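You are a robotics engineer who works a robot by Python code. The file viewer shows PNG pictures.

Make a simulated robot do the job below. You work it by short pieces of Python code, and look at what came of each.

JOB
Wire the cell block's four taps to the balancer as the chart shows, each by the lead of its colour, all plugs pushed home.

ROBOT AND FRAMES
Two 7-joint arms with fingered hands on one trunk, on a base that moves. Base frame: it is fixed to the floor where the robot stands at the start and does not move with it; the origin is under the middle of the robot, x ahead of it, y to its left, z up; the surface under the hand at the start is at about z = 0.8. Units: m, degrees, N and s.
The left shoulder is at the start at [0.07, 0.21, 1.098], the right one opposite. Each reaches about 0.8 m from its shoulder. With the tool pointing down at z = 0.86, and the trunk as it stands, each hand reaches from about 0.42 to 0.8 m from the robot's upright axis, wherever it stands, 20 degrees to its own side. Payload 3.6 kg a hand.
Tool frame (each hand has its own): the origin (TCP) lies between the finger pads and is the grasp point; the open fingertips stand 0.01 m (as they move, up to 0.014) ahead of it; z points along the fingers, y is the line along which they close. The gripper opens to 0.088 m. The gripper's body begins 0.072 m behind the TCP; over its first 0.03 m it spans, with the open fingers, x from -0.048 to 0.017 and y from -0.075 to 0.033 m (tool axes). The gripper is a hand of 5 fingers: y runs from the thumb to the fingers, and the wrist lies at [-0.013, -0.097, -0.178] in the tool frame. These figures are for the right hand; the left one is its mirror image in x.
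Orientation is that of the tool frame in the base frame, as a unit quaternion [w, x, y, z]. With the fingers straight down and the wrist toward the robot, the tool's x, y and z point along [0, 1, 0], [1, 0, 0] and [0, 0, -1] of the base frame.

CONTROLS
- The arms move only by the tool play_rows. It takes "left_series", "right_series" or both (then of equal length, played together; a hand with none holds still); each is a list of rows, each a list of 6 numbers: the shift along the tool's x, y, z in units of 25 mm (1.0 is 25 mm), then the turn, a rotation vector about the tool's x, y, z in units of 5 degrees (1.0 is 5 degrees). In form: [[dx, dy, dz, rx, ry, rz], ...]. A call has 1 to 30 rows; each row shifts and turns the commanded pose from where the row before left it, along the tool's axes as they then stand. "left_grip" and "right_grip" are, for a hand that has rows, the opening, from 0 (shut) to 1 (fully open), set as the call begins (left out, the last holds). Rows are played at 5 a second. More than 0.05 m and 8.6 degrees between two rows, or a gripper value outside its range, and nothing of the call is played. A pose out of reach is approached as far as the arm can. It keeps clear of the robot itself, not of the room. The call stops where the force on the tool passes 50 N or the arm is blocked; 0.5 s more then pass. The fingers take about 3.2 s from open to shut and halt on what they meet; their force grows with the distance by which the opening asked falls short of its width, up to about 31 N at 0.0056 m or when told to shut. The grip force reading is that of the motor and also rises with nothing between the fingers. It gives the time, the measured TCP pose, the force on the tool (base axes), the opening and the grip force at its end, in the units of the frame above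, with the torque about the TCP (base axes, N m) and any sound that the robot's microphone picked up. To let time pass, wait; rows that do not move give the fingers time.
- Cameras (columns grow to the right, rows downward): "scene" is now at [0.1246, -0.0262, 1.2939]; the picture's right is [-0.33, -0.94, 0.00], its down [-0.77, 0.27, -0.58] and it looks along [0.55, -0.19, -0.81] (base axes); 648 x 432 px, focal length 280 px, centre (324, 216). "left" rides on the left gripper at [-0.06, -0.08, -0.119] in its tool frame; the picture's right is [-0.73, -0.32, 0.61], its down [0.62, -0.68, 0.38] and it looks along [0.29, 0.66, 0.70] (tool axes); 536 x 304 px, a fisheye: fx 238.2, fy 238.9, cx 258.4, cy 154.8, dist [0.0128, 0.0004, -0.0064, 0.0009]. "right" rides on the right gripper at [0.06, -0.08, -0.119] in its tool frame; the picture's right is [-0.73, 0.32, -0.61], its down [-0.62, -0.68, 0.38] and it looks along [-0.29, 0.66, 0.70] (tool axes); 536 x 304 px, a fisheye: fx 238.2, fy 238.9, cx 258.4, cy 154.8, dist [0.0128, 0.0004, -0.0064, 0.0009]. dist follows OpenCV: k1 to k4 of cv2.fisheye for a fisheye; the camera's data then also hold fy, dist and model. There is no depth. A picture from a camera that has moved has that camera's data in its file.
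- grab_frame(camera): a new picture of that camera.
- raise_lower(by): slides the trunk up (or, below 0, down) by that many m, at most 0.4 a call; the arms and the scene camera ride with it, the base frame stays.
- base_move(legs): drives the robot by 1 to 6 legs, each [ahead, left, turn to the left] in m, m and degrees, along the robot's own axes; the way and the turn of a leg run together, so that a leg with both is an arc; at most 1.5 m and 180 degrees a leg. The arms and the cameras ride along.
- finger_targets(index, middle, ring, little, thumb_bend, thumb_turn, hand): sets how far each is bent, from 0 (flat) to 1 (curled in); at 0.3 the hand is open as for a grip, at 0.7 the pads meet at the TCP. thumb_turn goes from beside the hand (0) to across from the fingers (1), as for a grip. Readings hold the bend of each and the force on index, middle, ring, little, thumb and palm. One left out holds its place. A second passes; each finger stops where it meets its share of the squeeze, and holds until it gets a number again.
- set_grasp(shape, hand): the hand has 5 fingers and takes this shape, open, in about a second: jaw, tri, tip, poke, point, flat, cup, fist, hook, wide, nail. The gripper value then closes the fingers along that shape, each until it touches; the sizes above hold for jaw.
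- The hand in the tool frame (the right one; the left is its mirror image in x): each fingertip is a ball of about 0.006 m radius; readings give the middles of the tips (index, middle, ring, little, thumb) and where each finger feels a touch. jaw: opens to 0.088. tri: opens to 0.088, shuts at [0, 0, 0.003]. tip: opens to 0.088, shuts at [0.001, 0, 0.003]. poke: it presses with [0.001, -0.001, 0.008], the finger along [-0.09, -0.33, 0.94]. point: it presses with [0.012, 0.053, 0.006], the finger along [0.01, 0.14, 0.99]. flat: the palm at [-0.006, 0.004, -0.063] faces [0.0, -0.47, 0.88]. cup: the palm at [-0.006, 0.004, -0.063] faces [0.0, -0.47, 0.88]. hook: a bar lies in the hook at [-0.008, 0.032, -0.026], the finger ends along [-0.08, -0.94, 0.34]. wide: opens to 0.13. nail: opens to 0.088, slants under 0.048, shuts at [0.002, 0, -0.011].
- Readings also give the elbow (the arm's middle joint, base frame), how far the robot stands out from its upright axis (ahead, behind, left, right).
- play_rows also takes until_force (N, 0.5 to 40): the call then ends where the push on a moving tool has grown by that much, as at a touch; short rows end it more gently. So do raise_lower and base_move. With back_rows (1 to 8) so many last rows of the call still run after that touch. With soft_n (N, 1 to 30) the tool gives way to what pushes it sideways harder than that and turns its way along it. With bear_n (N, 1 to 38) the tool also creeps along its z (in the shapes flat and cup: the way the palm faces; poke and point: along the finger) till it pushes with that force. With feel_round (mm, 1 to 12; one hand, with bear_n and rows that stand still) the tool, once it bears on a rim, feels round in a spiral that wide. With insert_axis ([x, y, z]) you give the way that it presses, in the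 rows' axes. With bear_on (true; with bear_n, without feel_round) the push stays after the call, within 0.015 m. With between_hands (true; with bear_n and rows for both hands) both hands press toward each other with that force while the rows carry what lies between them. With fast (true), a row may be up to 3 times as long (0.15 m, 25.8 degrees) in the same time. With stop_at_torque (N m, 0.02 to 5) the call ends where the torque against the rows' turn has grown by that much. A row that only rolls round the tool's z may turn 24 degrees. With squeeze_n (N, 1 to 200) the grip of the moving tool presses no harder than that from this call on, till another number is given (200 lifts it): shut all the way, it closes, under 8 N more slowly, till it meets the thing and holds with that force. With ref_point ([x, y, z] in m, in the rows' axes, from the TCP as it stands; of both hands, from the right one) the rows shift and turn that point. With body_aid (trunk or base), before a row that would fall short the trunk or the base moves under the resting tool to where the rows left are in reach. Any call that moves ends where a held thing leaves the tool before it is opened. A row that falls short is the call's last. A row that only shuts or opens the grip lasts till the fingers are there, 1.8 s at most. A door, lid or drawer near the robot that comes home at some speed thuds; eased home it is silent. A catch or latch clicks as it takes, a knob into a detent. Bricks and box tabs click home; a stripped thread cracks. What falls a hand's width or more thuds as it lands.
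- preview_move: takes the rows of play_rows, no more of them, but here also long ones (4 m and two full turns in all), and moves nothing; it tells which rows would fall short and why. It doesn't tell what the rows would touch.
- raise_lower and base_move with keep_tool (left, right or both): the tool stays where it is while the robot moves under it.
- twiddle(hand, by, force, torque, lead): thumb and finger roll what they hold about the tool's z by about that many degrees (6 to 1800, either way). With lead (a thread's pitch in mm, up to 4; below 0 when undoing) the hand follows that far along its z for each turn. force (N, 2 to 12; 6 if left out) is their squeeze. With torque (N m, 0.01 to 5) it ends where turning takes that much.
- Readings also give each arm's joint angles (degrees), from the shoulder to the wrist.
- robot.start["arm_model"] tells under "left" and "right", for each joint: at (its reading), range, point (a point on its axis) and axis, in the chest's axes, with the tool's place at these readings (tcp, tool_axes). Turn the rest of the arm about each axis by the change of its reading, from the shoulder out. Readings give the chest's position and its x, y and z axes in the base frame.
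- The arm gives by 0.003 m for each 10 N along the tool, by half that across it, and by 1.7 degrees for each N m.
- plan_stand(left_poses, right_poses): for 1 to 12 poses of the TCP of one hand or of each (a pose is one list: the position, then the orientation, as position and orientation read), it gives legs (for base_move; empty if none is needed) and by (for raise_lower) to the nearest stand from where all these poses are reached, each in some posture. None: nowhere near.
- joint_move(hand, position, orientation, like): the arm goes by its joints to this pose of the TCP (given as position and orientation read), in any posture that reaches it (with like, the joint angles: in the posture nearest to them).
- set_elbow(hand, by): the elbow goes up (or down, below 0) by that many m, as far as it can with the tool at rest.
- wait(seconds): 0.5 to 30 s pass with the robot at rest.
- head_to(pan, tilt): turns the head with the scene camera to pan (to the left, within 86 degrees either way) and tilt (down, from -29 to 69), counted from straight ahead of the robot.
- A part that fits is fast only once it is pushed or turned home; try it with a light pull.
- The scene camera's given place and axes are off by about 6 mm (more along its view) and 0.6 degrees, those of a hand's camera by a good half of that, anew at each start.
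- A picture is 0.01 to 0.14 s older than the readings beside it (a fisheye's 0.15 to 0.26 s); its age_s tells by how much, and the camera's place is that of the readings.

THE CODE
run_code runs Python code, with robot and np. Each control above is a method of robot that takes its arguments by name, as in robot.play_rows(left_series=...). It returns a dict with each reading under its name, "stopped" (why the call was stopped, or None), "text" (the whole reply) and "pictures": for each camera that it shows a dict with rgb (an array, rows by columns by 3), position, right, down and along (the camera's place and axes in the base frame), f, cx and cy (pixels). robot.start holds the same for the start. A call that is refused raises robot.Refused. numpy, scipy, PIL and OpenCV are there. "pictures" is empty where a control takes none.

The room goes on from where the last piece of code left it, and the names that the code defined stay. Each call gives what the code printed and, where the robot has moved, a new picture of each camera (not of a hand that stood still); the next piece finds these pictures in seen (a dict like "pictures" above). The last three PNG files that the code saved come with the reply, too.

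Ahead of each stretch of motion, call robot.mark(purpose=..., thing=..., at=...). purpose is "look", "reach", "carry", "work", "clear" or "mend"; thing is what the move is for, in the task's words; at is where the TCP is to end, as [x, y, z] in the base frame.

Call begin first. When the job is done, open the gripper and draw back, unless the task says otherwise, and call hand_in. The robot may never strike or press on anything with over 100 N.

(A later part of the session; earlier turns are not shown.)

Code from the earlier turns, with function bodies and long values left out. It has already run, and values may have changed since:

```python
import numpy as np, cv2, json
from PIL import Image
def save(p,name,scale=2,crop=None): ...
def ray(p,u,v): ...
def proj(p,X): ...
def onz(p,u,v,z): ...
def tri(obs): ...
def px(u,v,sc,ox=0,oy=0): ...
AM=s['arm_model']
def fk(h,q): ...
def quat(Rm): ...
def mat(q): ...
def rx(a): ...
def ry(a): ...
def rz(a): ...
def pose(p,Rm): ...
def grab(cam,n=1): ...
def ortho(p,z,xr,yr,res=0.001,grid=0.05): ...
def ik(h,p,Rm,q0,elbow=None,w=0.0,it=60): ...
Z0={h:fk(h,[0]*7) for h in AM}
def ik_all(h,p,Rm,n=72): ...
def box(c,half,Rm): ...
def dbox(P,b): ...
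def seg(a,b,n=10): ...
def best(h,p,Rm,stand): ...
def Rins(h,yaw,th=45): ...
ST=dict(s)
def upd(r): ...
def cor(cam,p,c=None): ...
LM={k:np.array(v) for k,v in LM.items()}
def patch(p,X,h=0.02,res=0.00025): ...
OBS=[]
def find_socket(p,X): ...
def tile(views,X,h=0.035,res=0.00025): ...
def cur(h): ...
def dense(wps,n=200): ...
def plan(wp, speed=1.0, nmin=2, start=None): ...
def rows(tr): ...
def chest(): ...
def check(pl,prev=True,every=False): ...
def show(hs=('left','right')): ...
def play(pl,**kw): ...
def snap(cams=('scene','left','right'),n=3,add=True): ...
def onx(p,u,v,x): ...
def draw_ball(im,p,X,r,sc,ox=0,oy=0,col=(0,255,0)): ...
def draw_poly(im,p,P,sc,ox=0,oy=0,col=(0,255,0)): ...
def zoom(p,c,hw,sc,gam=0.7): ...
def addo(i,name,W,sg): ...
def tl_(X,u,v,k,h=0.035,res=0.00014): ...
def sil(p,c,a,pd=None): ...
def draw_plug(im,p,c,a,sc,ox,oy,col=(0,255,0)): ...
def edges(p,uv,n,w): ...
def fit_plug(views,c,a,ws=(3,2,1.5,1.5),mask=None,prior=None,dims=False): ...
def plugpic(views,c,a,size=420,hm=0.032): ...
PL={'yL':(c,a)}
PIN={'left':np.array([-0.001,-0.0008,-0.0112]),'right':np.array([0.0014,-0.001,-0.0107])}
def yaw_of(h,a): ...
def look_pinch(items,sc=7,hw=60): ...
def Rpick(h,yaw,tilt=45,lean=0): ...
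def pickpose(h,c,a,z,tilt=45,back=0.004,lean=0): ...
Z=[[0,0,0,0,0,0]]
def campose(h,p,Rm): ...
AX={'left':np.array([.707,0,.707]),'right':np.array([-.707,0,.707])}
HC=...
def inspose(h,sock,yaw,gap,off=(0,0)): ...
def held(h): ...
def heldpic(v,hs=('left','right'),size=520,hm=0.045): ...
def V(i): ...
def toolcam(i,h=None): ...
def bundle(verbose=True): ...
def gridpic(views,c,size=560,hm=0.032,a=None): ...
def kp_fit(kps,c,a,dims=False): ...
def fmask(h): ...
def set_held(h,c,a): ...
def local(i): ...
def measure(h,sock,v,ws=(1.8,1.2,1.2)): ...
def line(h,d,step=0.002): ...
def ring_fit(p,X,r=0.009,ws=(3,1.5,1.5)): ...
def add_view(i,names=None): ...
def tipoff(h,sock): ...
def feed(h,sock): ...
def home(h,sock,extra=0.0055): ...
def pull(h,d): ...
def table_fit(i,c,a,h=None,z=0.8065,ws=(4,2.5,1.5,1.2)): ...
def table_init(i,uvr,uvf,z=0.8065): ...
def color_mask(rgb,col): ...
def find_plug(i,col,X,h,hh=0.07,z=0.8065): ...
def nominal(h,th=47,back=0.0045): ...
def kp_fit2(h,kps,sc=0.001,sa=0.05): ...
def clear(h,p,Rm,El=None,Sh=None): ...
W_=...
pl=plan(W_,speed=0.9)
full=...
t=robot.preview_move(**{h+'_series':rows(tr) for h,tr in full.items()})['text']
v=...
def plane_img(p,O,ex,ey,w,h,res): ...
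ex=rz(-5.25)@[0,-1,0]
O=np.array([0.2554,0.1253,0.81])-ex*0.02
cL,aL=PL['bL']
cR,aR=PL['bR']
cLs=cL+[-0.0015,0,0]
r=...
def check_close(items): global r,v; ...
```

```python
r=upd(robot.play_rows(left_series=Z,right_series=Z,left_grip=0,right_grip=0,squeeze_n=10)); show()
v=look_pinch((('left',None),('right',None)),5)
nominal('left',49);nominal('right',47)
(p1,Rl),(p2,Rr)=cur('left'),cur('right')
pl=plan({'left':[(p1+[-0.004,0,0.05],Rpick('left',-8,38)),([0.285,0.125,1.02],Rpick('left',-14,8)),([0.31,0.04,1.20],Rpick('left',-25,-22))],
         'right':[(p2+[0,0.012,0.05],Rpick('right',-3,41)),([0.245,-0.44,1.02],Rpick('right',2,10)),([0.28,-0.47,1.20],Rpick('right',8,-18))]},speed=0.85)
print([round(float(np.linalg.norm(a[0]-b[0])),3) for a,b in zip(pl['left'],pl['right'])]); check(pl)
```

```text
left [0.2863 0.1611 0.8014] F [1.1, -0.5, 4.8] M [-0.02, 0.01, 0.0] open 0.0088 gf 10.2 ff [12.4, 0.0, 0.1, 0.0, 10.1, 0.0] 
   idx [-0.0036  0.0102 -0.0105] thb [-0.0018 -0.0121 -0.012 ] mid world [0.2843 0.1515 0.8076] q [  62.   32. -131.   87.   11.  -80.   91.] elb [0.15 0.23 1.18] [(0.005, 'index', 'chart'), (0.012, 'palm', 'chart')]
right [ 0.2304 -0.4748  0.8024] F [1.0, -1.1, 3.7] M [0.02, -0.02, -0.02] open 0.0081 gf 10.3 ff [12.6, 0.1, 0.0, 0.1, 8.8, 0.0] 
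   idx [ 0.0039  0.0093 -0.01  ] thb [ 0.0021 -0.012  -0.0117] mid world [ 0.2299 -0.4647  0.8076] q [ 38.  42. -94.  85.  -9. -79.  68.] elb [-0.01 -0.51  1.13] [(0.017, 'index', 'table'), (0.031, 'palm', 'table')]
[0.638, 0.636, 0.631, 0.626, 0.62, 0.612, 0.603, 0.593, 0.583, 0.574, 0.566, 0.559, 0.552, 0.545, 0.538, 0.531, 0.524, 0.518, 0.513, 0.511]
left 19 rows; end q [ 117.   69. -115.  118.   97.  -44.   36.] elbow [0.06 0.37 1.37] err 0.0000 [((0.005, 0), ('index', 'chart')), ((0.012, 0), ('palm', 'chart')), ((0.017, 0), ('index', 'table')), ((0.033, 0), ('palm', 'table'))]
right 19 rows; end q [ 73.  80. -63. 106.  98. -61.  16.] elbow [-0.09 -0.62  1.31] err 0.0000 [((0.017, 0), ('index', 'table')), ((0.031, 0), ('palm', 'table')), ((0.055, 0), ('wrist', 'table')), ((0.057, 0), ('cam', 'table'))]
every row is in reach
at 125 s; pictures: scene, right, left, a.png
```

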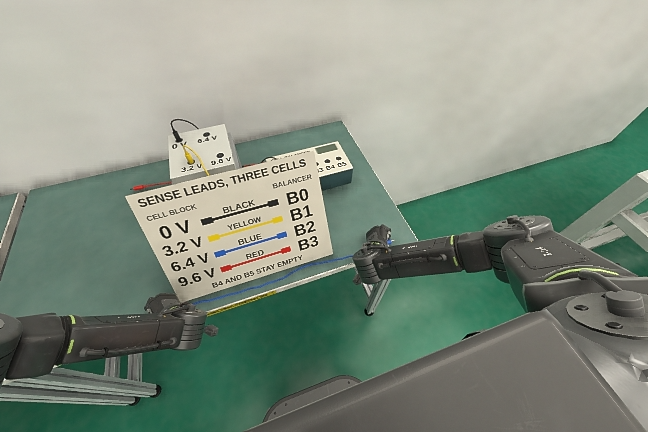

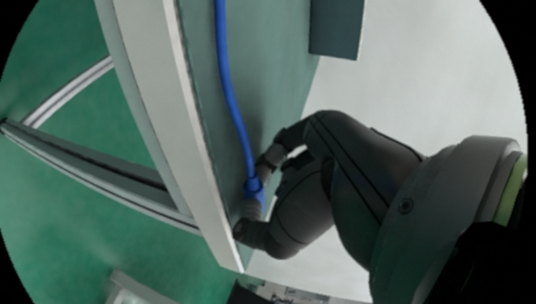

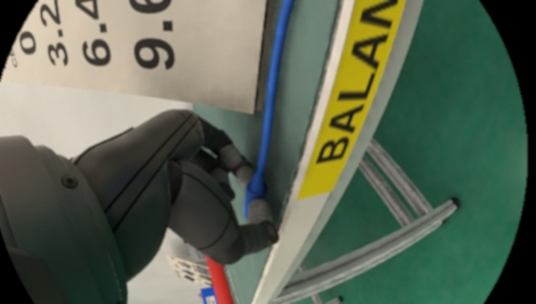

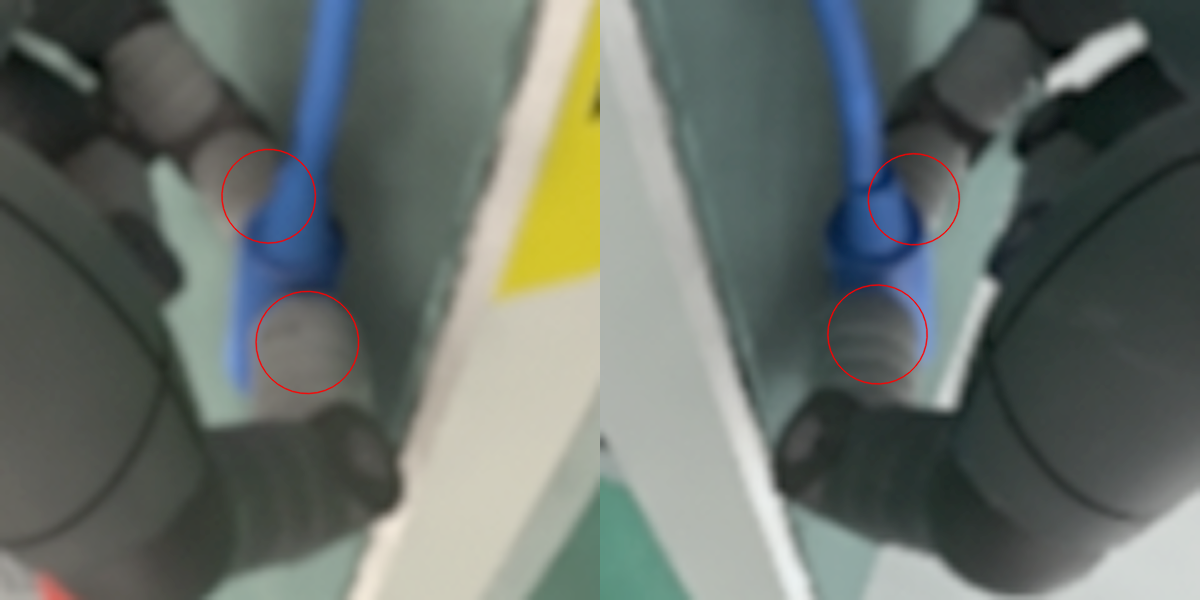

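```python
def carve(views,fn,lo,hi,res=0.002):
    G=np.stack(np.meshgrid(*[np.arange(a,b,res) for a,b in zip(lo,hi)],indexing='ij'),-1).reshape(-1,3)
    for i in views:
        p=V(i); m=cv2.dilate(fn(p['rgb']).astype(np.uint8),np.ones((2,2),np.uint8)); uv=np.round(proj(p,G)).astype(int); H,Wd=m.shape
        ok=(uv[:,0]>=0)&(uv[:,0]<Wd)&(uv[:,1]>=0)&(uv[:,1]<H); G=G[ok]; uv=uv[ok]; G=G[m[uv[:,1],uv[:,0]]>0]
    return G
def thin(G,d=0.008):
    out=[]
    while len(G):
        k=np.linalg.norm(G-G[0],axis=1)<d; out.append(G[k].mean(0)); G=G[~k]
    return np.array(out)
AK=thin(carve((80,64,42,83),lambda im:im.mean(2)<135,(0.64,-0.14,1.005),(0.78,0.01,1.1)))
AY=thin(carve((80,81,83),lambda im:color_mask(im,'y'),(0.44,-0.16,1.005),(0.6,0.0,1.1)))
print(AK[::2].round(3).tolist()); print(AY[::2].round(3).tolist())
def hand_spheres(h):
    sg=1 if h=='left' else -1; L=[]
    def ch(P,r0,r1=None):
        for a,b in zip(P[:-1],P[1:]):
            for t in np.linspace(0,1,5): L.append(np.r_[np.array(a)*(1-t)+np.array(b)*t,r0+(t*((r1 or r0)-r0))])
    ch([(0.010,0.022,-0.07),(0.008,0.03,-0.03),(0.008,0.008,-0.025),(0.006,-0.002,-0.039)],0.008)
    ch([(0.026,0.018,-0.072),(0.025,0.022,-0.035),(0.024,0.003,-0.033),(0.021,-0.006,-0.046)],0.007)
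    ch([(0.04,0.012,-0.075),(0.038,0.015,-0.046),(0.035,-0.002,-0.043),(0.031,-0.008,-0.052)],0.007)
    ch([(0.036,0.008,-0.078),(0.034,-0.012,-0.09),(0.025,-0.035,-0.105)],0.013)
    ch([(-0.008,0.024,-0.068),(-0.002,0.04,-0.036),(-0.002,0.028,-0.018)],0.009)
    ch([(0,-0.04,-0.017),(-0.003,-0.043,-0.048)],0.008,0.011); ch([(-0.003,-0.043,-0.048),(-0.003,-0.035,-0.085)],0.011,0.017)
    c=np.array([0.0125,-0.052,-0.118]); e2=np.array([0,0.8,-0.6])
    for k in(0,0.02,0.05):
        for t in np.linspace(0,2*np.pi,16,endpoint=False): L.append(np.r_[c-k*np.array([0,.6,.8])+0.026*(np.cos(t)*np.array([1,0,0])+np.sin(t)*e2),0.008])
    L=np.array(L); L[:,0]*=sg; return L
def cl_pts(h,p,Rm,P,r):
    H=hand_spheres(h); W=p+H[:,:3]@Rm.T; return float((np.linalg.norm(W[:,None]-P[None],axis=2)-H[:,3:4]-r).min())
def rigid(k): return LM[k]+np.array([[0,0,z] for z in(0.005,0.012,0.02,0.025,0.033)])
for yaw in range(-75,91,15):
    A=inspose('left','6.4',yaw,-0.015)
    print(yaw,'0V %.3f 3.2 %.3f | archK %.3f archY %.3f'%(cl_pts('left',*A,rigid('0V'),0.0065),cl_pts('left',*A,rigid('3.2'),0.0065),cl_pts('left',*A,AK,0.002),cl_pts('left',*A,AY,0.002)),[x for x in clear('left',*A) if x[2]!='block'][0])
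```

```text
[[0.64, -0.118, 1.005], [0.64, -0.099, 1.005], [0.644, -0.076, 1.005], [0.644, -0.013, 1.005], [0.648, -0.007, 1.005], [0.653, -0.016, 1.005], [0.657, -0.011, 1.005], [0.663, -0.107, 1.006], [0.666, -0.029, 1.013], [0.667, -0.027, 1.022], [0.669, -0.103, 1.005], [0.67, -0.022, 1.013], [0.669, -0.096, 1.005], [0.671, -0.028, 1.037], [0.672, -0.049, 1.063], [0.673, -0.03, 1.026], [0.671, -0.027, 1.055], [0.674, -0.019, 1.007], [0.675, -0.025, 1.018], [0.675, -0.024, 1.035], [0.678, -0.063, 1.051], [0.674, -0.024, 1.041], [0.68, -0.068, 1.044], [0.678, -0.028, 1.011], [0.681, -0.039, 1.059], [0.683, -0.078, 1.033], [0.683, -0.055, 1.051], [0.686, -0.067, 1.039], [0.685, -0.042, 1.054], [0.688, -0.083, 1.023], [0.69, -0.077, 1.026], [0.69, -0.046, 1.049], [0.691, -0.036, 1.051], [0.695, -0.079, 1.02], [0.694, -0.065, 1.033], [0.695, -0.041, 1.047], [0.699, -0.083, 1.009], [0.699, -0.065, 1.027], [0.704, -0.08, 1.007], [0.703, -0.03, 1.04], [0.705, -0.066, 1.022], [0.708, -0.078, 1.005], [0.714, -0.023, 1.029], [0.724, -0.022, 1.018], [0.731, -0.021, 1.013], [0.736, -0.019, 1.008], [0.741, -0.022, 1.006]]
[[0.475, -0.08, 1.082], [0.498, -0.073, 1.02], [0.5, -0.072, 1.028], [0.504, -0.073, 1.017], [0.508, -0.072, 1.03], [0.512, -0.071, 1.033], [0.517, -0.072, 1.037], [0.518, -0.058, 1.073], [0.522, -0.063, 1.065], [0.523, -0.071, 1.037], [0.526, -0.065, 1.058], [0.527, -0.054, 1.084], [0.53, -0.062, 1.064], [0.532, -0.064, 1.056], [0.534, -0.058, 1.07], [0.535, -0.053, 1.08], [0.538, -0.054, 1.074], [0.54, -0.057, 1.067], [0.543, -0.06, 1.06], [0.545, -0.064, 1.042], [0.547, -0.05, 1.072], [0.548, -0.056, 1.064], [0.552, -0.054, 1.06], [0.555, -0.056, 1.051], [0.558, -0.05, 1.062], [0.56, -0.051, 1.054], [0.56, -0.041, 1.042], [0.562, -0.042, 1.035], [0.563, -0.045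, 1.007], [0.564, -0.044, 1.048], [0.566, -0.045, 1.03], [0.566, -0.038, 1.009], [0.566, -0.038, 1.031], [0.568, -0.048, 1.011], [0.568, -0.04, 1.039], [0.568, -0.042, 1.052], [0.571, -0.048, 1.026], [0.571, -0.045, 1.034], [0.572, -0.042, 1.022], [0.574, -0.049, 1.017], [0.573, -0.04, 1.007], [0.572, -0.04, 1.037], [0.577, -0.046, 1.02]]
-75 0V 0.011 3.2 0.080 | archK -0.010 archY 0.074 (0.068, 'wrist', 'wall')
-60 0V 0.007 3.2 0.071 | archK -0.014 archY 0.065 (0.107, 'wrist', 'wall')
-45 0V 0.005 3.2 0.064 | archK -0.015 archY 0.057 (0.132, 'palm', 'wall')
-30 0V 0.005 3.2 0.057 | archK -0.014 archY 0.053 (0.145, 'palm', 'wall')
-15 0V -0.008 3.2 0.048 | archK -0.008 archY 0.048 (0.118, 'wrist', 'chart')
0 0V -0.016 3.2 0.027 | archK -0.013 archY 0.024 (0.084, 'wrist', 'chart')
15 0V -0.004 3.2 0.009 | archK -0.005 archY 0.002 (0.059, 'wrist', 'chart')
30 0V 0.010 3.2 0.005 | archK -0.010 archY -0.008 (0.043, 'wrist', 'chart')
45 0V 0.017 3.2 0.008 | archK -0.004 archY -0.008 (0.037, 'wrist', 'chart')
60 0V 0.014 3.2 0.012 | archK 0.002 archY 0.010 (0.039, 'wrist', 'chart')
75 0V 0.018 3.2 0.019 | archK 0.005 archY 0.017 (0.05, 'wrist', 'chart')
90 0V 0.027 3.2 0.034 | archK 0.006 archY 0.030 (0.071, 'wrist', 'chart')
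at 125 s; pictures: none, as the robot has not moved
```

```python
def best(h,p,Rm,stand,ey=0.12):
    C=np.array([stand[0],stand[1],stand[3]]); Rc=rz(stand[2]); p=np.array(p,float)
    sols=ik_all(h,Rc.T@(p-C),Rc.T@Rm,36); out=[]; rg=np.array(AM[h]['range']); sg=1 if h=='left' else -1
    for q,E in sols:
        if E[1]*sg<ey or q[5]>0 or q[1]>90: continue
        c=[x for x in clear(h,p,Rm,C+Rc@E,C+Rc@Z0[h][2][1]) if x[1] in('fore','upper')][0]
        if c[0]>0.015: out.append((c,np.minimum(q-rg[:,0],rg[:,1]-q).min(),q,C+Rc@E))
    return out
A=inspose('left','6.4',72,-0.015); B=inspose('right','B2',20,-0.015)
for st in [(0.0,-0.115,-5.3,1.32),(0.05,-0.12,-5.3,1.32),(0.0,-0.03,-5.3,1.32),(0.05,-0.03,-5.3,1.32),(0.1,-0.03,-5.3,1.32),(0.05,-0.2,-5.3,1.32),(0.0,-0.2,-5.3,1.32),(0.0,-0.05,-20,1.32),(0.03,0.0,-20,1.32)]:
    row=[]
    for h,P in(('left',A),('right',B)):
        o=best(h,*P,st); b=max(o,key=lambda x:x[1]) if o else None
        row.append((len(o),round(b[1]),b[2].round().astype(int).tolist(),b[0][0]) if o else None)
    print(st,row)
```

```text
(0.0, -0.115, -5.3, 1.32) [(2, 3, [92, -1, -138, 69, 48, -73, -169], 0.047), (17, 24, [47, 27, -62, 31, 135, -57, -48], 0.074)]
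(0.05, -0.12, -5.3, 1.32) [(2, 1, [99, -4, -146, 84, 53, -75, -157], 0.047), (12, 33, [36, 38, -56, 57, 127, -48, -38], 0.074)]
(0.0, -0.03, -5.3, 1.32) [None, None]
(0.05, -0.03, -5.3, 1.32) [None, (12, 18, [43, 38, -63, 36, 140, -63, -53], 0.074)]
(0.1, -0.03, -5.3, 1.32) [None, (10, 25, [31, 48, -54, 57, 136, -56, -48], 0.074)]
(0.05, -0.2, -5.3, 1.32) [(2, 1, [100, 10, -146, 94, 41, -76, -155], 0.047), (14, 41, [33, 33, -55, 66, 114, -40, -26], 0.074)]
(0.0, -0.2, -5.3, 1.32) [(2, 4, [93, 14, -137, 81, 38, -73, -168], 0.047), (20, 35, [42, 25, -58, 47, 122, -46, -35], 0.074)]
(0.0, -0.05, -20, 1.32) [(1, 3, [95, 6, -144, 77, 55, -77, -161], 0.047), None]
(0.03, 0.0, -20, 1.32) [(1, 0, [96, -4, -147, 73, 64, -77, -159], 0.047), None]
at 125 s; pictures: none, as the robot has not moved
```

```python
for yaw in(35,45,55):
  A=inspose('left','6.4',yaw,-0.015); print(yaw,'0V %.3f 3.2 %.3f'%(cl_pts('left',*A,rigid('0V'),0.0065),cl_pts('left',*A,rigid('3.2')[:4],0.0065)))
  for st in [(0.0,-0.115,-5.3,1.32),(0.05,-0.12,-5.3,1.32),(0.05,-0.2,-5.3,1.32),(0.0,-0.2,-5.3,1.32),(-0.03,-0.27,-5.3,1.32),(0.03,-0.2,-5.3,1.42)]:
    row=[]
    for h,P in(('left',A),('right',B)):
        o=best(h,*P,st); b=max(o,key=lambda x:x[1]) if o else None
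        row.append((len(o),round(b[1]),b[2].round().astype(int).tolist(),b[0][0]) if o else None)
    print('  ',st,row, sorted(round(x[2][2]) for x in best('left',*A,st)))
```

```text
35 0V 0.013 3.2 0.015
   (0.0, -0.115, -5.3, 1.32) [(6, 29, [55, 28, -76, 83, 3, -52, 135], 0.025), (17, 24, [47, 27, -62, 31, 135, -57, -48], 0.074)] [-120, -109, -98, -87, -76, -65]
   (0.05, -0.12, -5.3, 1.32) [(5, 22, [60, 34, -88, 97, 1, -59, 146], 0.033), (12, 33, [36, 38, -56, 57, 127, -48, -38], 0.074)] [-141, -111, -100, -88, -76]
   (0.05, -0.2, -5.3, 1.32) [(6, 30, [50, 46, -75, 101, 1, -51, 137], 0.027), (14, 41, [33, 33, -55, 66, 114, -40, -26], 0.074)] [-140, -118, -104, -90, -75, -62]
   (0.0, -0.2, -5.3, 1.32) [(5, 36, [55, 41, -76, 89, 6, -45, 134], 0.027), (20, 35, [42, 25, -58, 47, 122, -46, -35], 0.074)] [-116, -103, -90, -76, -64]
   (-0.03, -0.27, -5.3, 1.32) [(8, 47, [49, 44, -64, 81, 14, -34, 119], 0.023), (26, 31, [50, 13, -69, 33, 131, -42, -38], 0.074)] [-143, -120, -107, -92, -78, -64, -52, 142]
   (0.03, -0.2, -5.3, 1.42) [(10, 46, [25, 27, -44, 80, -9, -35, 115], 0.023), None] [-146, -136, -102, -90, -77, -65, -54, -44, -34, -25]
45 0V 0.017 3.2 0.012
   (0.0, -0.115, -5.3, 1.32) [(7, 18, [48, 22, -66, 83, -5, -63, 133], 0.016), (17, 24, [47, 27, -62, 31, 135, -57, -48], 0.074)] [-145, -118, -108, -97, -87, -76, -66]
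   (0.05, -0.12, -5.3, 1.32) [(6, 10, [68, 30, -99, 96, 4, -71, 159], 0.036), (12, 33, [36, 38, -56, 57, 127, -48, -38], 0.074)] [-146, -138, -109, -99, -88, -77]
   (0.05, -0.2, -5.3, 1.32) [(6, 17, [40, 40, -63, 102, -4, -64, 135], 0.017), (14, 41, [33, 33, -55, 66, 114, -40, -26], 0.074)] [-146, -115, -103, -89, -76, -63]
   (0.0, -0.2, -5.3, 1.32) [(6, 24, [54, 38, -76, 89, 2, -57, 141], 0.025), (20, 35, [42, 25, -58, 47, 122, -46, -35], 0.074)] [-145, -114, -102, -89, -76, -64]
   (-0.03, -0.27, -5.3, 1.32) [(6, 35, [48, 41, -64, 83, 5, -46, 130], 0.021), (26, 31, [50, 13, -69, 33, 131, -42, -38], 0.074)] [-141, -118, -105, -91, -77, -64]
   (0.03, -0.2, -5.3, 1.42) [(9, 38, [21, 19, -35, 80, -20, -43, 118], 0.018), None] [-144, -134, -101, -89, -77, -66, -55, -45, -35]
55 0V 0.014 3.2 0.013
   (0.0, -0.115, -5.3, 1.32) [(5, 8, [68, 20, -96, 80, 8, -73, 160], 0.034), (17, 24, [47, 27, -62, 31, 135, -57, -48], 0.074)] [-142, -106, -96, -86, -76]
   (0.05, -0.12, -5.3, 1.32) [(3, 4, [98, 7, -143, 93, 31, -69, -161], 0.037), (12, 33, [36, 38, -56, 57, 127, -48, -38], 0.074)] [-143, -135, -108]
   (0.05, -0.2, -5.3, 1.32) [(5, 5, [69, 38, -101, 100, 5, -76, 165], 0.037), (14, 41, [33, 33, -55, 66, 114, -40, -26], 0.074)] [-143, -134, -101, -89, -76]
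   (0.0, -0.2, -5.3, 1.32) [(6, 13, [47, 31, -65, 88, -5, -68, 139], 0.017), (20, 35, [42, 25, -58, 47, 122, -46, -35], 0.074)] [-142, -112, -100, -88, -76, -65]
   (-0.03, -0.27, -5.3, 1.32) [(5, 24, [57, 40, -77, 83, 4, -57, 145], 0.026), (26, 31, [50, 13, -69, 33, 131, -42, -38], 0.074)] [-116, -103, -90, -77, -64]
   (0.03, -0.2, -5.3, 1.42) [(9, 28, [22, 16, -37, 79, -28, -53, 128], 0.017), None] [-141, -132, -100, -89, -78, -66, -56, -46, -37]
at 125 s; pictures: none, as the robot has not moved
```

```python
print('base outline',[onz(V(0),u,w,0.2).round(2) for u,w in[(300,384),(345,368),(360,370),(370,378)]])
robot.mark(purpose='carry',thing='blue lead over the chart to 6.4 V and B2',at=[0.67,-0.105,1.04])
pl=plan({'left':[(p1+[-0.004,0,0.05],Rpick('left',-8,38)),([0.285,0.13,1.03],Rpick('left',-5,8)),([0.35,0.055,1.23],Rpick('left',0,-22))],
         'right':[(p2+[0,0.012,0.05],Rpick('right',-3,41)),([0.245,-0.44,1.03],Rpick('right',2,10)),([0.31,-0.47,1.23],Rpick('right',5,-18))]},speed=0.85)
t=robot.preview_move(**{h+'_series':rows(tr) for h,tr in pl.items()})['text']; print(t.split('\n')[0])
if t.startswith('every row'):
    r=play(pl)
    v=snap(add=False)
    G=carve((v['scene'],v['left']),lambda im:color_mask(im,'b'),(0.22,-0.35,1.0),(0.42,-0.1,1.25),0.003); print(len(G),G[np.argsort(G[:,2])[:3]] if len(G) else None)
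```

```text
base outline [array([0.22, 0.03, 0.2 ]), array([ 0.22, -0.13,  0.2 ]), array([ 0.2 , -0.18,  0.2 ]), array([ 0.16, -0.2 ,  0.2 ])]
every row is in reach
t 129.4 stopped: None {} chest z 1.3232
left miss mm [ 0.4 -1.1 -2.1] deg 0.20
right miss mm [ 0.6  2.1 -3.7] deg 0.35
left [0.3504 0.0539 1.2279] F [-0.2, 0.0, -0.2] M [0.02, 0.02, -0.03] open 0.007 gf 4.5 ff [4.4, 0.1, 0.1, 0.0, 4.4, 0.0] 
   idx [-0.003   0.0091 -0.0092] thb [-0.0023 -0.0123 -0.0114] mid world [0.3488 0.0553 1.2384] q [108.  67. -98. 119.  76. -58.  71.] elb [0.07 0.36 1.36] [(0.198, 'index', 'chart'), (0.218, 'palm', 'chart')]
right [ 0.3106 -0.4679  1.2263] F [0.2, -0.5, -0.3] M [-0.01, -0.02, -0.01] open 0.0076 gf 4.6 ff [4.5, 0.0, 0.0, 0.0, 4.4, 0.0] 
   idx [ 0.0037  0.0079 -0.0102] thb [ 0.0017 -0.0132 -0.0117] mid world [ 0.3081 -0.4689  1.2376] q [ 76.  74. -60. 100.  94. -67.  21.] elb [-0.06 -0.61  1.31] [(0.244, 'index', 'chart'), (0.275, 'palm', 'chart')]
1327 [[ 0.418 -0.227  1.075]
 [ 0.418 -0.215  1.078]
 [ 0.418 -0.224  1.078]]
at 130 s; pictures: scene, right, left
```

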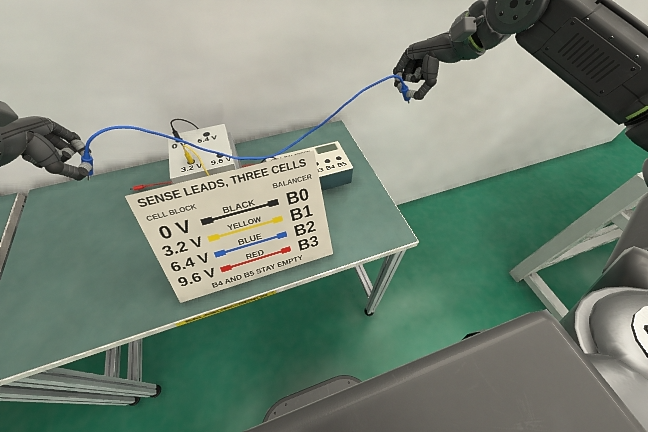

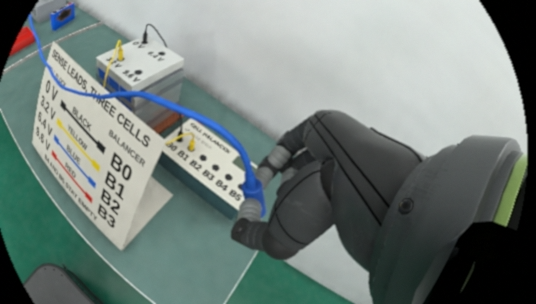

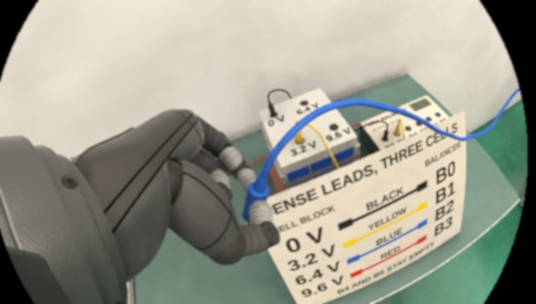

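```python
r=upd(robot.base_move(legs=[[0.222,-0.082,0]])); print(r['stopped'],r['robot x, y, heading']); show()
v=snap(n=4)
gp=[gridpic([V(v[k]) for k in ('scene',h)],held(h)[0]+0.008*held(h)[1]) for h in('left','right')]
save(np.vstack([np.hstack([g[0] for g in row]) for row in gp]),'a.png',1)
```

```text
None [0.0338, -0.2013, -5.8]
left [ 0.5694 -0.0532  1.2259] F [0.5, -0.4, -0.1] M [0.0, 0.02, 0.02] open 0.007 gf 4.3 ff [4.4, 0.0, 0.1, 0.1, 4.4, 0.0] 
   idx [-0.003   0.0091 -0.0092] thb [-0.0023 -0.0123 -0.0114] mid world [ 0.5679 -0.0518  1.2365] q [108.  67. -98. 119.  76. -58.  71.] elb [0.29 0.26 1.36] [(0.236, 'wrist', 'chart'), (0.239, 'palm', 'chart')]
right [ 0.5295 -0.5736  1.2257] F [-1.3, -0.3, -1.2] M [-0.06, 0.0, -0.01] open 0.0076 gf 4.2 ff [4.3, 0.0, 0.0, 0.0, 4.3, 0.0] 
   idx [ 0.0037  0.0079 -0.0102] thb [ 0.0017 -0.0132 -0.0117] mid world [ 0.527  -0.5746  1.237 ] q [ 76.  73. -60. 100.  94. -67.  21.] elb [ 0.16 -0.71  1.31] [(0.243, 'index', 'wall'), (0.254, 'palm', 'wall')]
view 95 scene ['6.4', '9.6', 'B2', 'B3', 'B4', 'B5']
view 96 left ['6.4', '9.6', 'B2', 'B3', 'B4', 'B5']
view 97 right ['6.4', '9.6', 'B2', 'B3', 'B4', 'B5']
at 133 s; pictures: scene, right, left, a.png
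```

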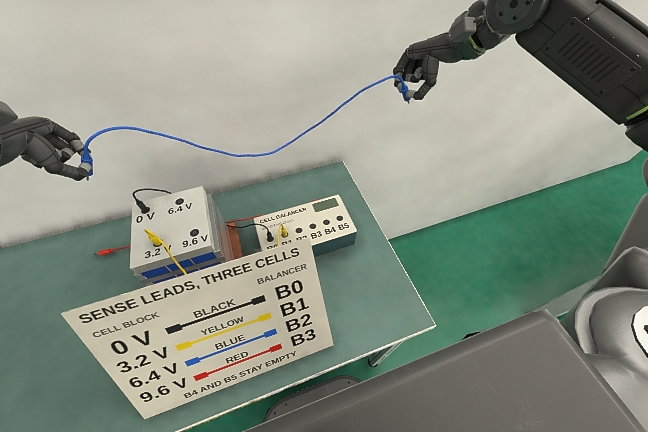

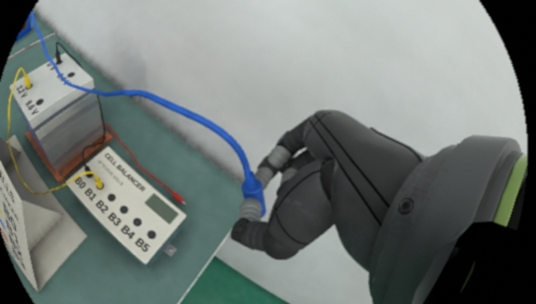

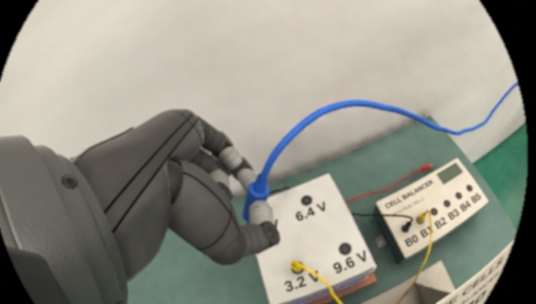

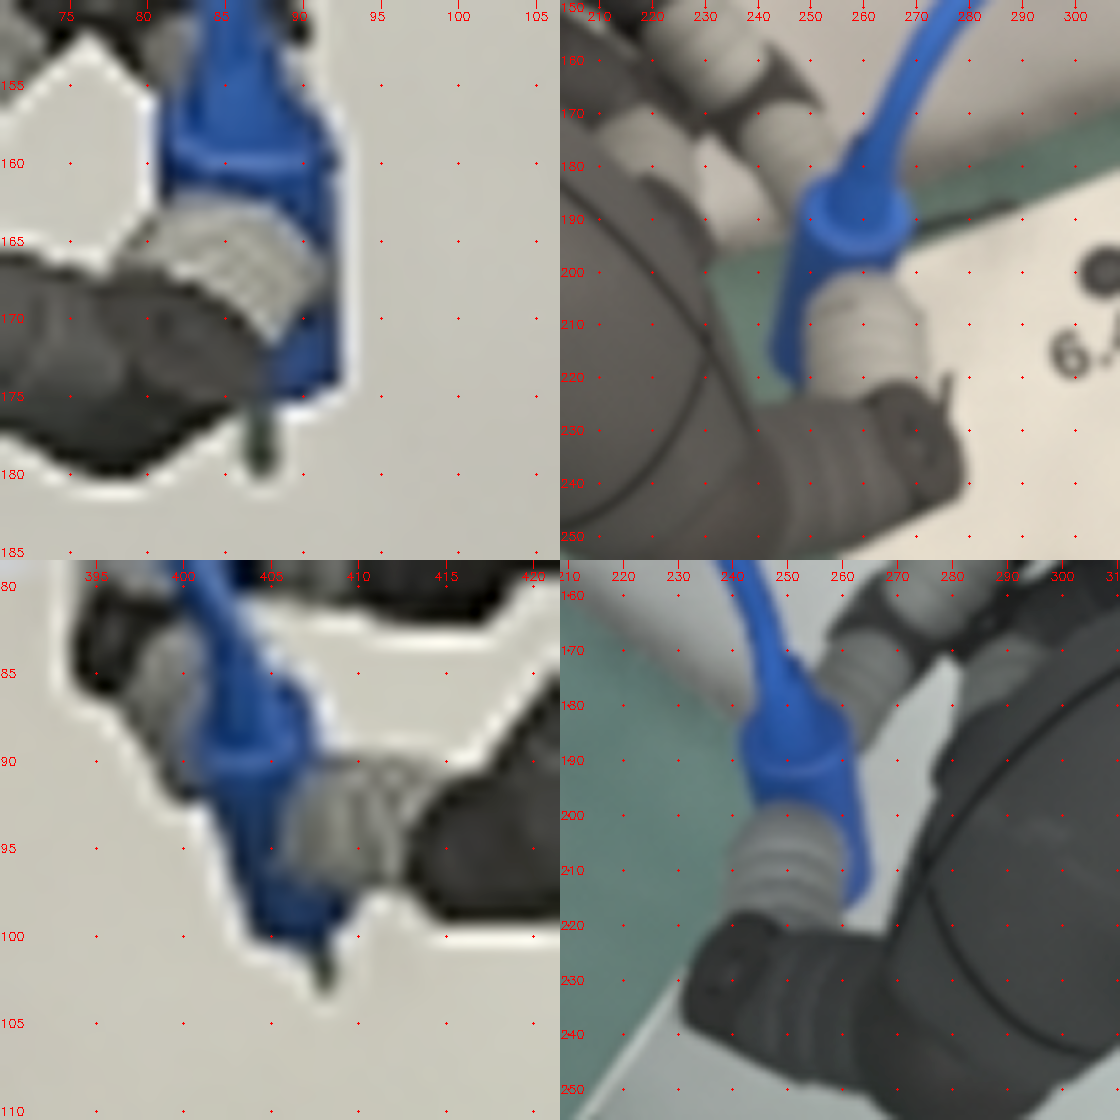

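```python
for i in v.values(): local(i)
Sv,Lv,Rv=V(v['scene']),V(v['left']),V(v['right'])
set_held('left',*kp_fit2('left',[(Sv,'r',(86.5,157.6),.5),(Sv,'f',(87.3,173),.5),(Sv,'t',(87.4,180.1),.4),(Lv,'r',(259,188.8),.4),(Lv,'f',(251.3,215),.9)],0.002,0.1))
set_held('right',*kp_fit2('right',[(Sv,'r',(403.8,87.7),.4),(Sv,'f',(406.7,97.8),.4),(Sv,'t',(408.2,103.2),.3),(Rv,'r',(251.4,186.2),.4),(Rv,'f',(256.3,210.5),.9)],0.002,0.1))
print(HC,AX)
for yaw in(36,42,48):
    A=inspose('left','6.4',yaw,-0.015); print(yaw,'0V %.3f 3.2 %.3f'%(cl_pts('left',*A,rigid('0V'),0.0065),cl_pts('left',*A,rigid('3.2'),0.0055)),clear('left',*A)[:4])
A=inspose('left','6.4',42,0.04); B=inspose('right','B2',20,0.09)
pl=plan({'left':[([0.64,-0.07,1.18],Rpick('left',20,-35)),([0.668,-0.10,1.12],Rpick('left',38,-46)),A],'right':[([0.65,-0.52,1.15],Rpick('right',8,-32)),([0.66,-0.41,1.05],Rpick('right',12,-42)),B]},speed=0.7)
check(pl); print(proj(campose('right',*B),LM['6.4']+[0,0,.04]))
```

```text
kp res [-0.9  1.4 -0.6  0.2  0.2 -0.1  0.3 -0.7  0.4 -0.3 -1.   1.4 -1.1  0.5  0.1]
kp res [ 0.1  0.3  0.   0.8 -0.5 -0.9  0.2 -0.3 -0.   1.  -1.4  0.2 -0.5  0.1  0. ]
{'left': array([ 0.0041, -0.0043, -0.0068]), 'right': array([-0.0003, -0.0049, -0.0065])} {'left': array([ 0.7801, -0.0264,  0.625 ]), 'right': array([-0.7302, -0.0358,  0.6822])}
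36 0V 0.012 3.2 0.008 [(0.014, 'palm', 'block'), (0.027, 'index', 'block'), (0.032, 'wrist', 'block'), (0.041, 'wrist', 'chart')]
42 0V 0.015 3.2 0.009 [(0.014, 'palm', 'block'), (0.027, 'index', 'block'), (0.032, 'wrist', 'block'), (0.038, 'wrist', 'chart')]
48 0V 0.015 3.2 0.010 [(0.014, 'palm', 'block'), (0.027, 'index', 'block'), (0.032, 'wrist', 'block'), (0.037, 'wrist', 'chart')]
left 23 rows; end q [ 74.  47. -98. 105.   9. -59. 155.] elbow [0.36 0.18 1.26] err 0.0000 [((0.069, 23), ('palm', 'block')), ((0.082, 23), ('fore', 'chart')), ((0.082, 23), ('index', 'block')), ((0.082, 23), ('wrist', 'chart'))]
right 23 rows; end q [ 44.  41. -60.  81. 107. -40.  -4.] elbow [ 0.24 -0.62  1.15] err 0.0000 [((0.104, 23), ('cam', 'chart')), ((0.122, 23), ('palm', 'bal')), ((0.123, 11), ('index', 'wall')), ((0.128, 13), ('palm', 'wall'))]
every row is in reach
[169.0536  44.1711]
at 133 s; pictures: scene
```

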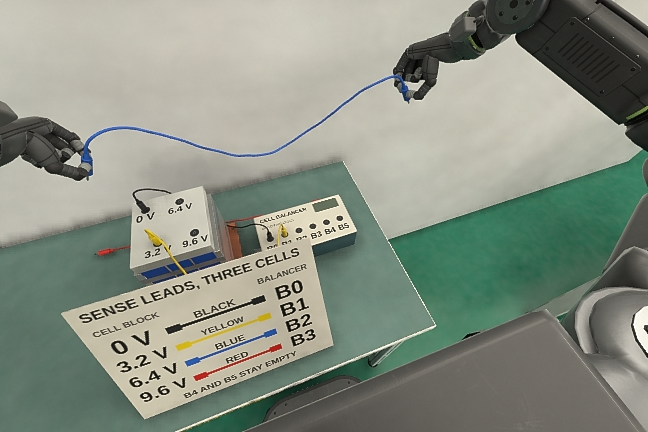

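```python
r=play(pl)
A=inspose('left','6.4',42,0.004); pl=plan({'left':[A]},speed=0.3); check(pl,prev=False)
if ST['left_elbow'][2]>1.22 and not r['stopped']:
    r=play(pl,until_force=4)
v=snap(n=5); cr,ar=measure('right','B2',v); Image.open('a.png').crop((0,560,1680,1120)).save('b.png'); c,a=measure('left','6.4',{k:v[k] for k in('left','right')})
```

```text
t 137.7 stopped: None {} chest z 1.3237
left miss mm [-0.5  0.4 -0.6] deg 0.27
right miss mm [ 0.2 -0.6  1.8] deg 0.40
left [ 0.6723 -0.1028  1.0698] F [0.2, -0.3, -1.0] M [0.0, 0.01, -0.01] open 0.0071 gf 3.8 ff [4.4, 0.0, 0.1, 0.0, 4.4, 0.1] 
   idx [-0.003   0.0091 -0.0092] thb [-0.0017 -0.0117 -0.0127] mid world [ 0.6664 -0.0985  1.0784] q [ 74.  48. -97. 105.   8. -59. 155.] elb [0.36 0.18 1.26] [(0.068, 'palm', 'block'), (0.08, 'fore', 'chart')]
right [ 0.5559 -0.3412  0.9873] F [-0.4, 0.2, -0.5] M [0.03, 0.02, 0.0] open 0.0069 gf 4.0 ff [4.7, 0.1, 0.0, 0.0, 4.8, 0.0] 
   idx [ 0.0028  0.0091 -0.0096] thb [ 0.0017 -0.0132 -0.0117] mid world [ 0.5558 -0.3478  0.9962] q [ 43.  41. -59.  82. 106. -40.  -2.] elb [ 0.24 -0.62  1.15] [(0.105, 'cam', 'chart'), (0.124, 'palm', 'bal')]
left 6 rows; end q [ 70.  45. -98. 101.   4. -57. 158.] elbow [0.36 0.18 1.24] err 0.0000 [((0.033, 6), ('palm', 'block')), ((0.046, 6), ('index', 'block')), ((0.051, 6), ('wrist', 'block')), ((0.052, 6), ('fore', 'chart'))]
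t 139.9 stopped: None {} chest z 1.3231
left miss mm [0.3 1.  2.7] deg 0.16
left [ 0.6731 -0.1022  1.0371] F [-0.8, -0.2, -0.5] M [0.03, -0.01, -0.02] open 0.0071 gf 4.6 ff [4.4, 0.0, 0.0, 0.0, 4.4, 0.0] 
   idx [-0.003   0.0091 -0.0092] thb [-0.0017 -0.0117 -0.0127] mid world [ 0.6672 -0.0979  1.0457] q [ 66.  46. -93. 101.   3. -57. 154.] elb [0.35 0.18 1.23] [(0.036, 'palm', 'block'), (0.049, 'index', 'block')]
view 98 scene ['9.6', 'B2', 'B3', 'B4', 'B5']
view 99 left []
view 100 right ['9.6', 'B2', 'B3']
right tip-socket mm [ 2.5  2.4 87.6] axis [ 0.0069  0.0122 -0.9999] [23, 0, 20] 0.16 | expected [ 0.2 -0.7 92.1]
left tip-socket mm [4.  1.8 5.8] axis [ 0.039   0.0104 -0.9992] [21, 17] 0.14 | expected [0.3 0.9 6.7]
at 140 s; pictures: scene, right, left, b.png, a.png
```

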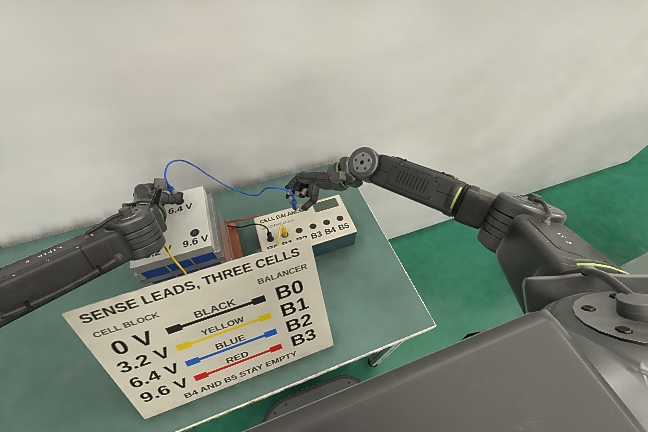

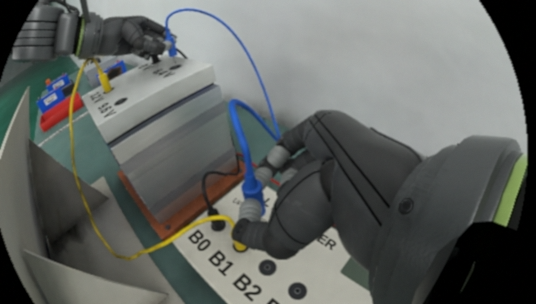

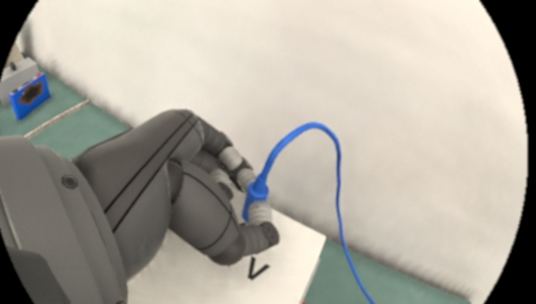

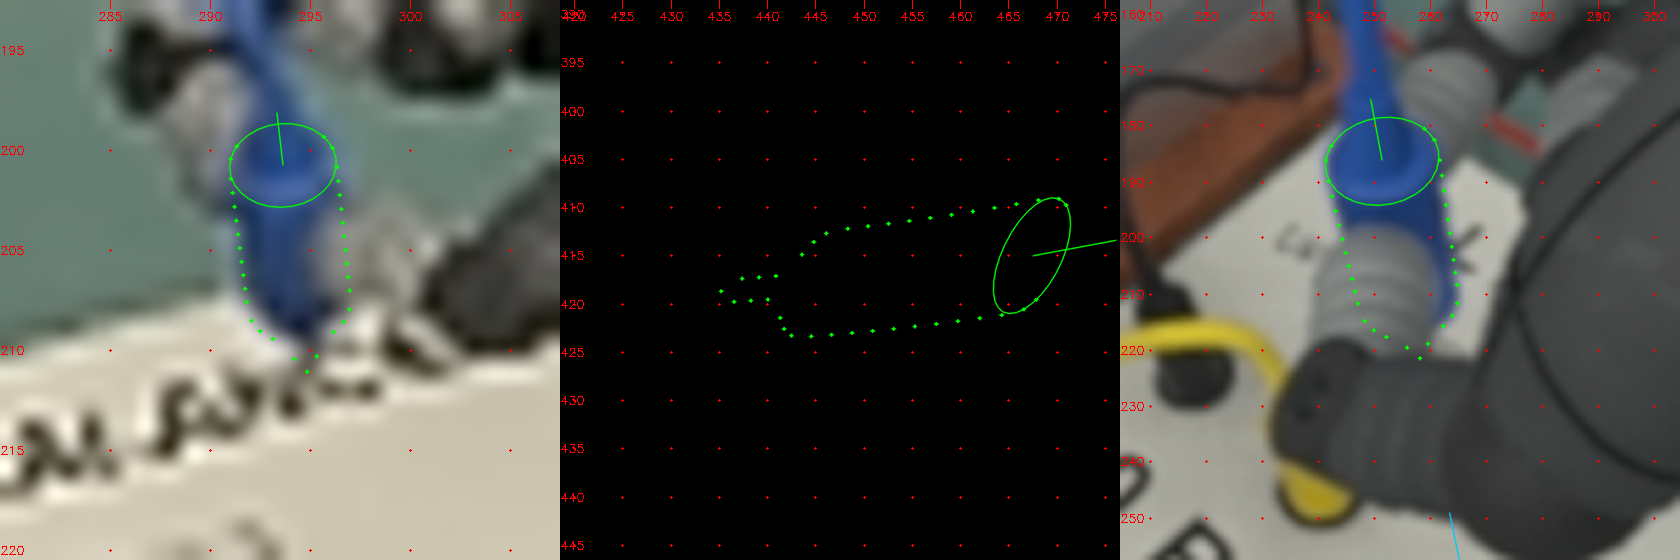

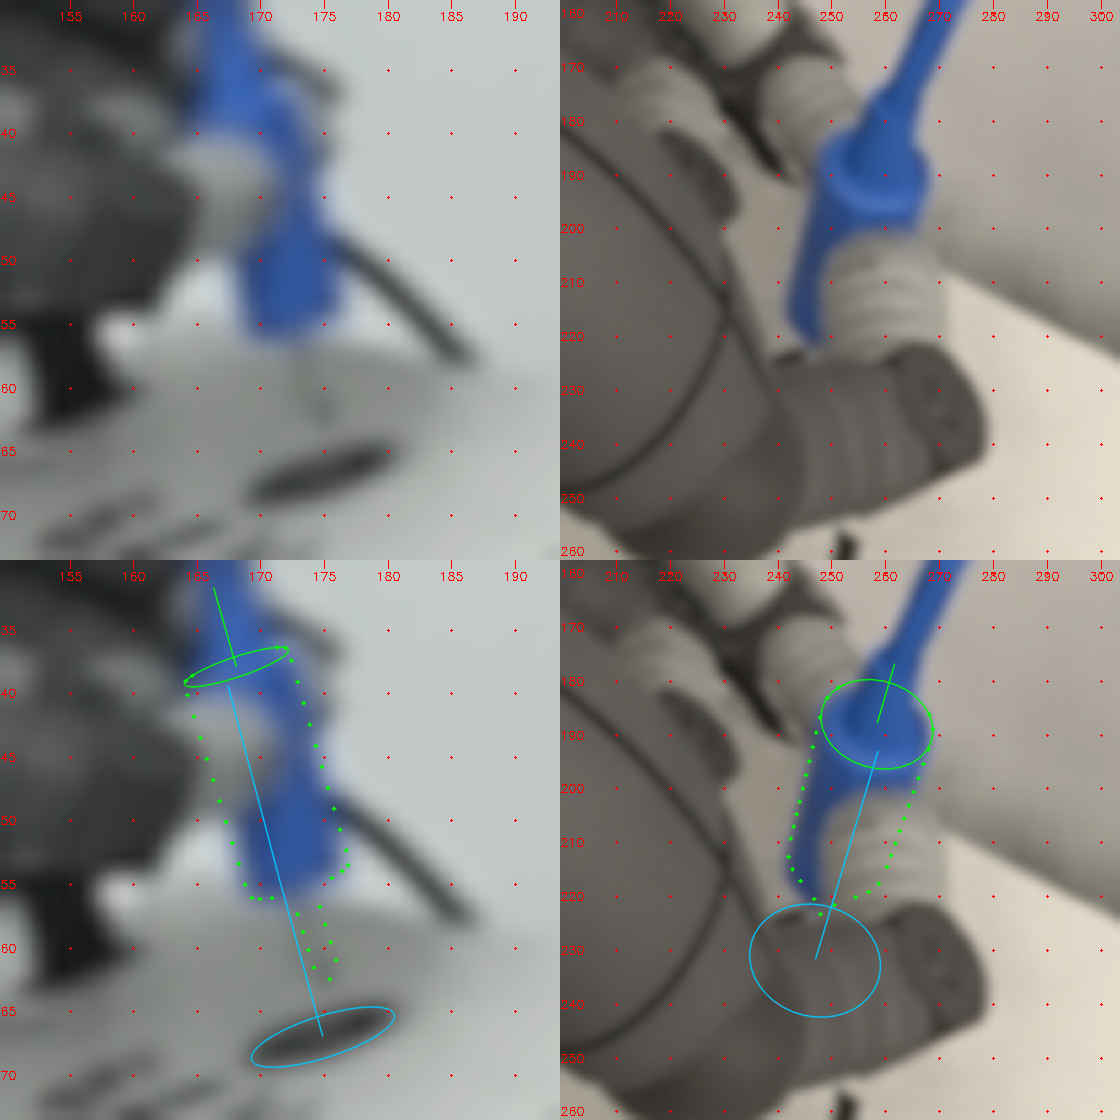

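```python
def register(i,ref,X,name,h=0.009):
    X=np.array(X); A_=patch(V(ref),X,h,0.0002)[0].astype(np.float32).mean(2); B_=patch(V(i),X,h+0.004,0.0002)[0].astype(np.float32).mean(2)
    m=cv2.matchTemplate(B_,A_,cv2.TM_CCOEFF_NORMED); _,sc_,_,loc=cv2.minMaxLoc(m); d=-(np.array([loc[1],loc[0],20])-20)*0.0002; print(name,'score %.2f'%sc_,d*1000)
    if sc_>0.85: LM[name]=X; OBS.append((i,name,proj(V(i),X+d),0.3))
Xv=onz(V(99),257,268,1.004); print(Xv)
register(99,33,Xv,'V64'); Xc=onz(V(99),326,235,1.004); print(Xc,onz(V(33),326.5,147.5,1.004)); local(99)
gp=gridpic([V(98),V(100),V(99)],held('left')[0]+[0,0,-0.012])
c,a=measure('left','6.4',v)
im1,_,_=zoom(V(99),(326,235),20,12);im2,_,_=zoom(V(33),proj(V(33),Xc),20,12)
save(np.hstack([ortho(V(i),1.004,(0.62,0.70),(-0.18,-0.10),0.00016,0.01) for i in(99,33,63)]),'b.png',1)
```

```text
[ 0.6413 -0.1181  1.004 ]
V64 score 0.94 [-1.4 -0.2  0. ]
[ 0.6911 -0.1578  1.004 ] [ 0.6892 -0.1569  1.004 ]
left tip-socket mm [3.5 1.6 5.9] axis [ 0.0188  0.0035 -0.9998] [11, 20, 19] 0.11 | expected [0.3 0.9 6.7]
at 140 s; pictures: a.png, b.png
```

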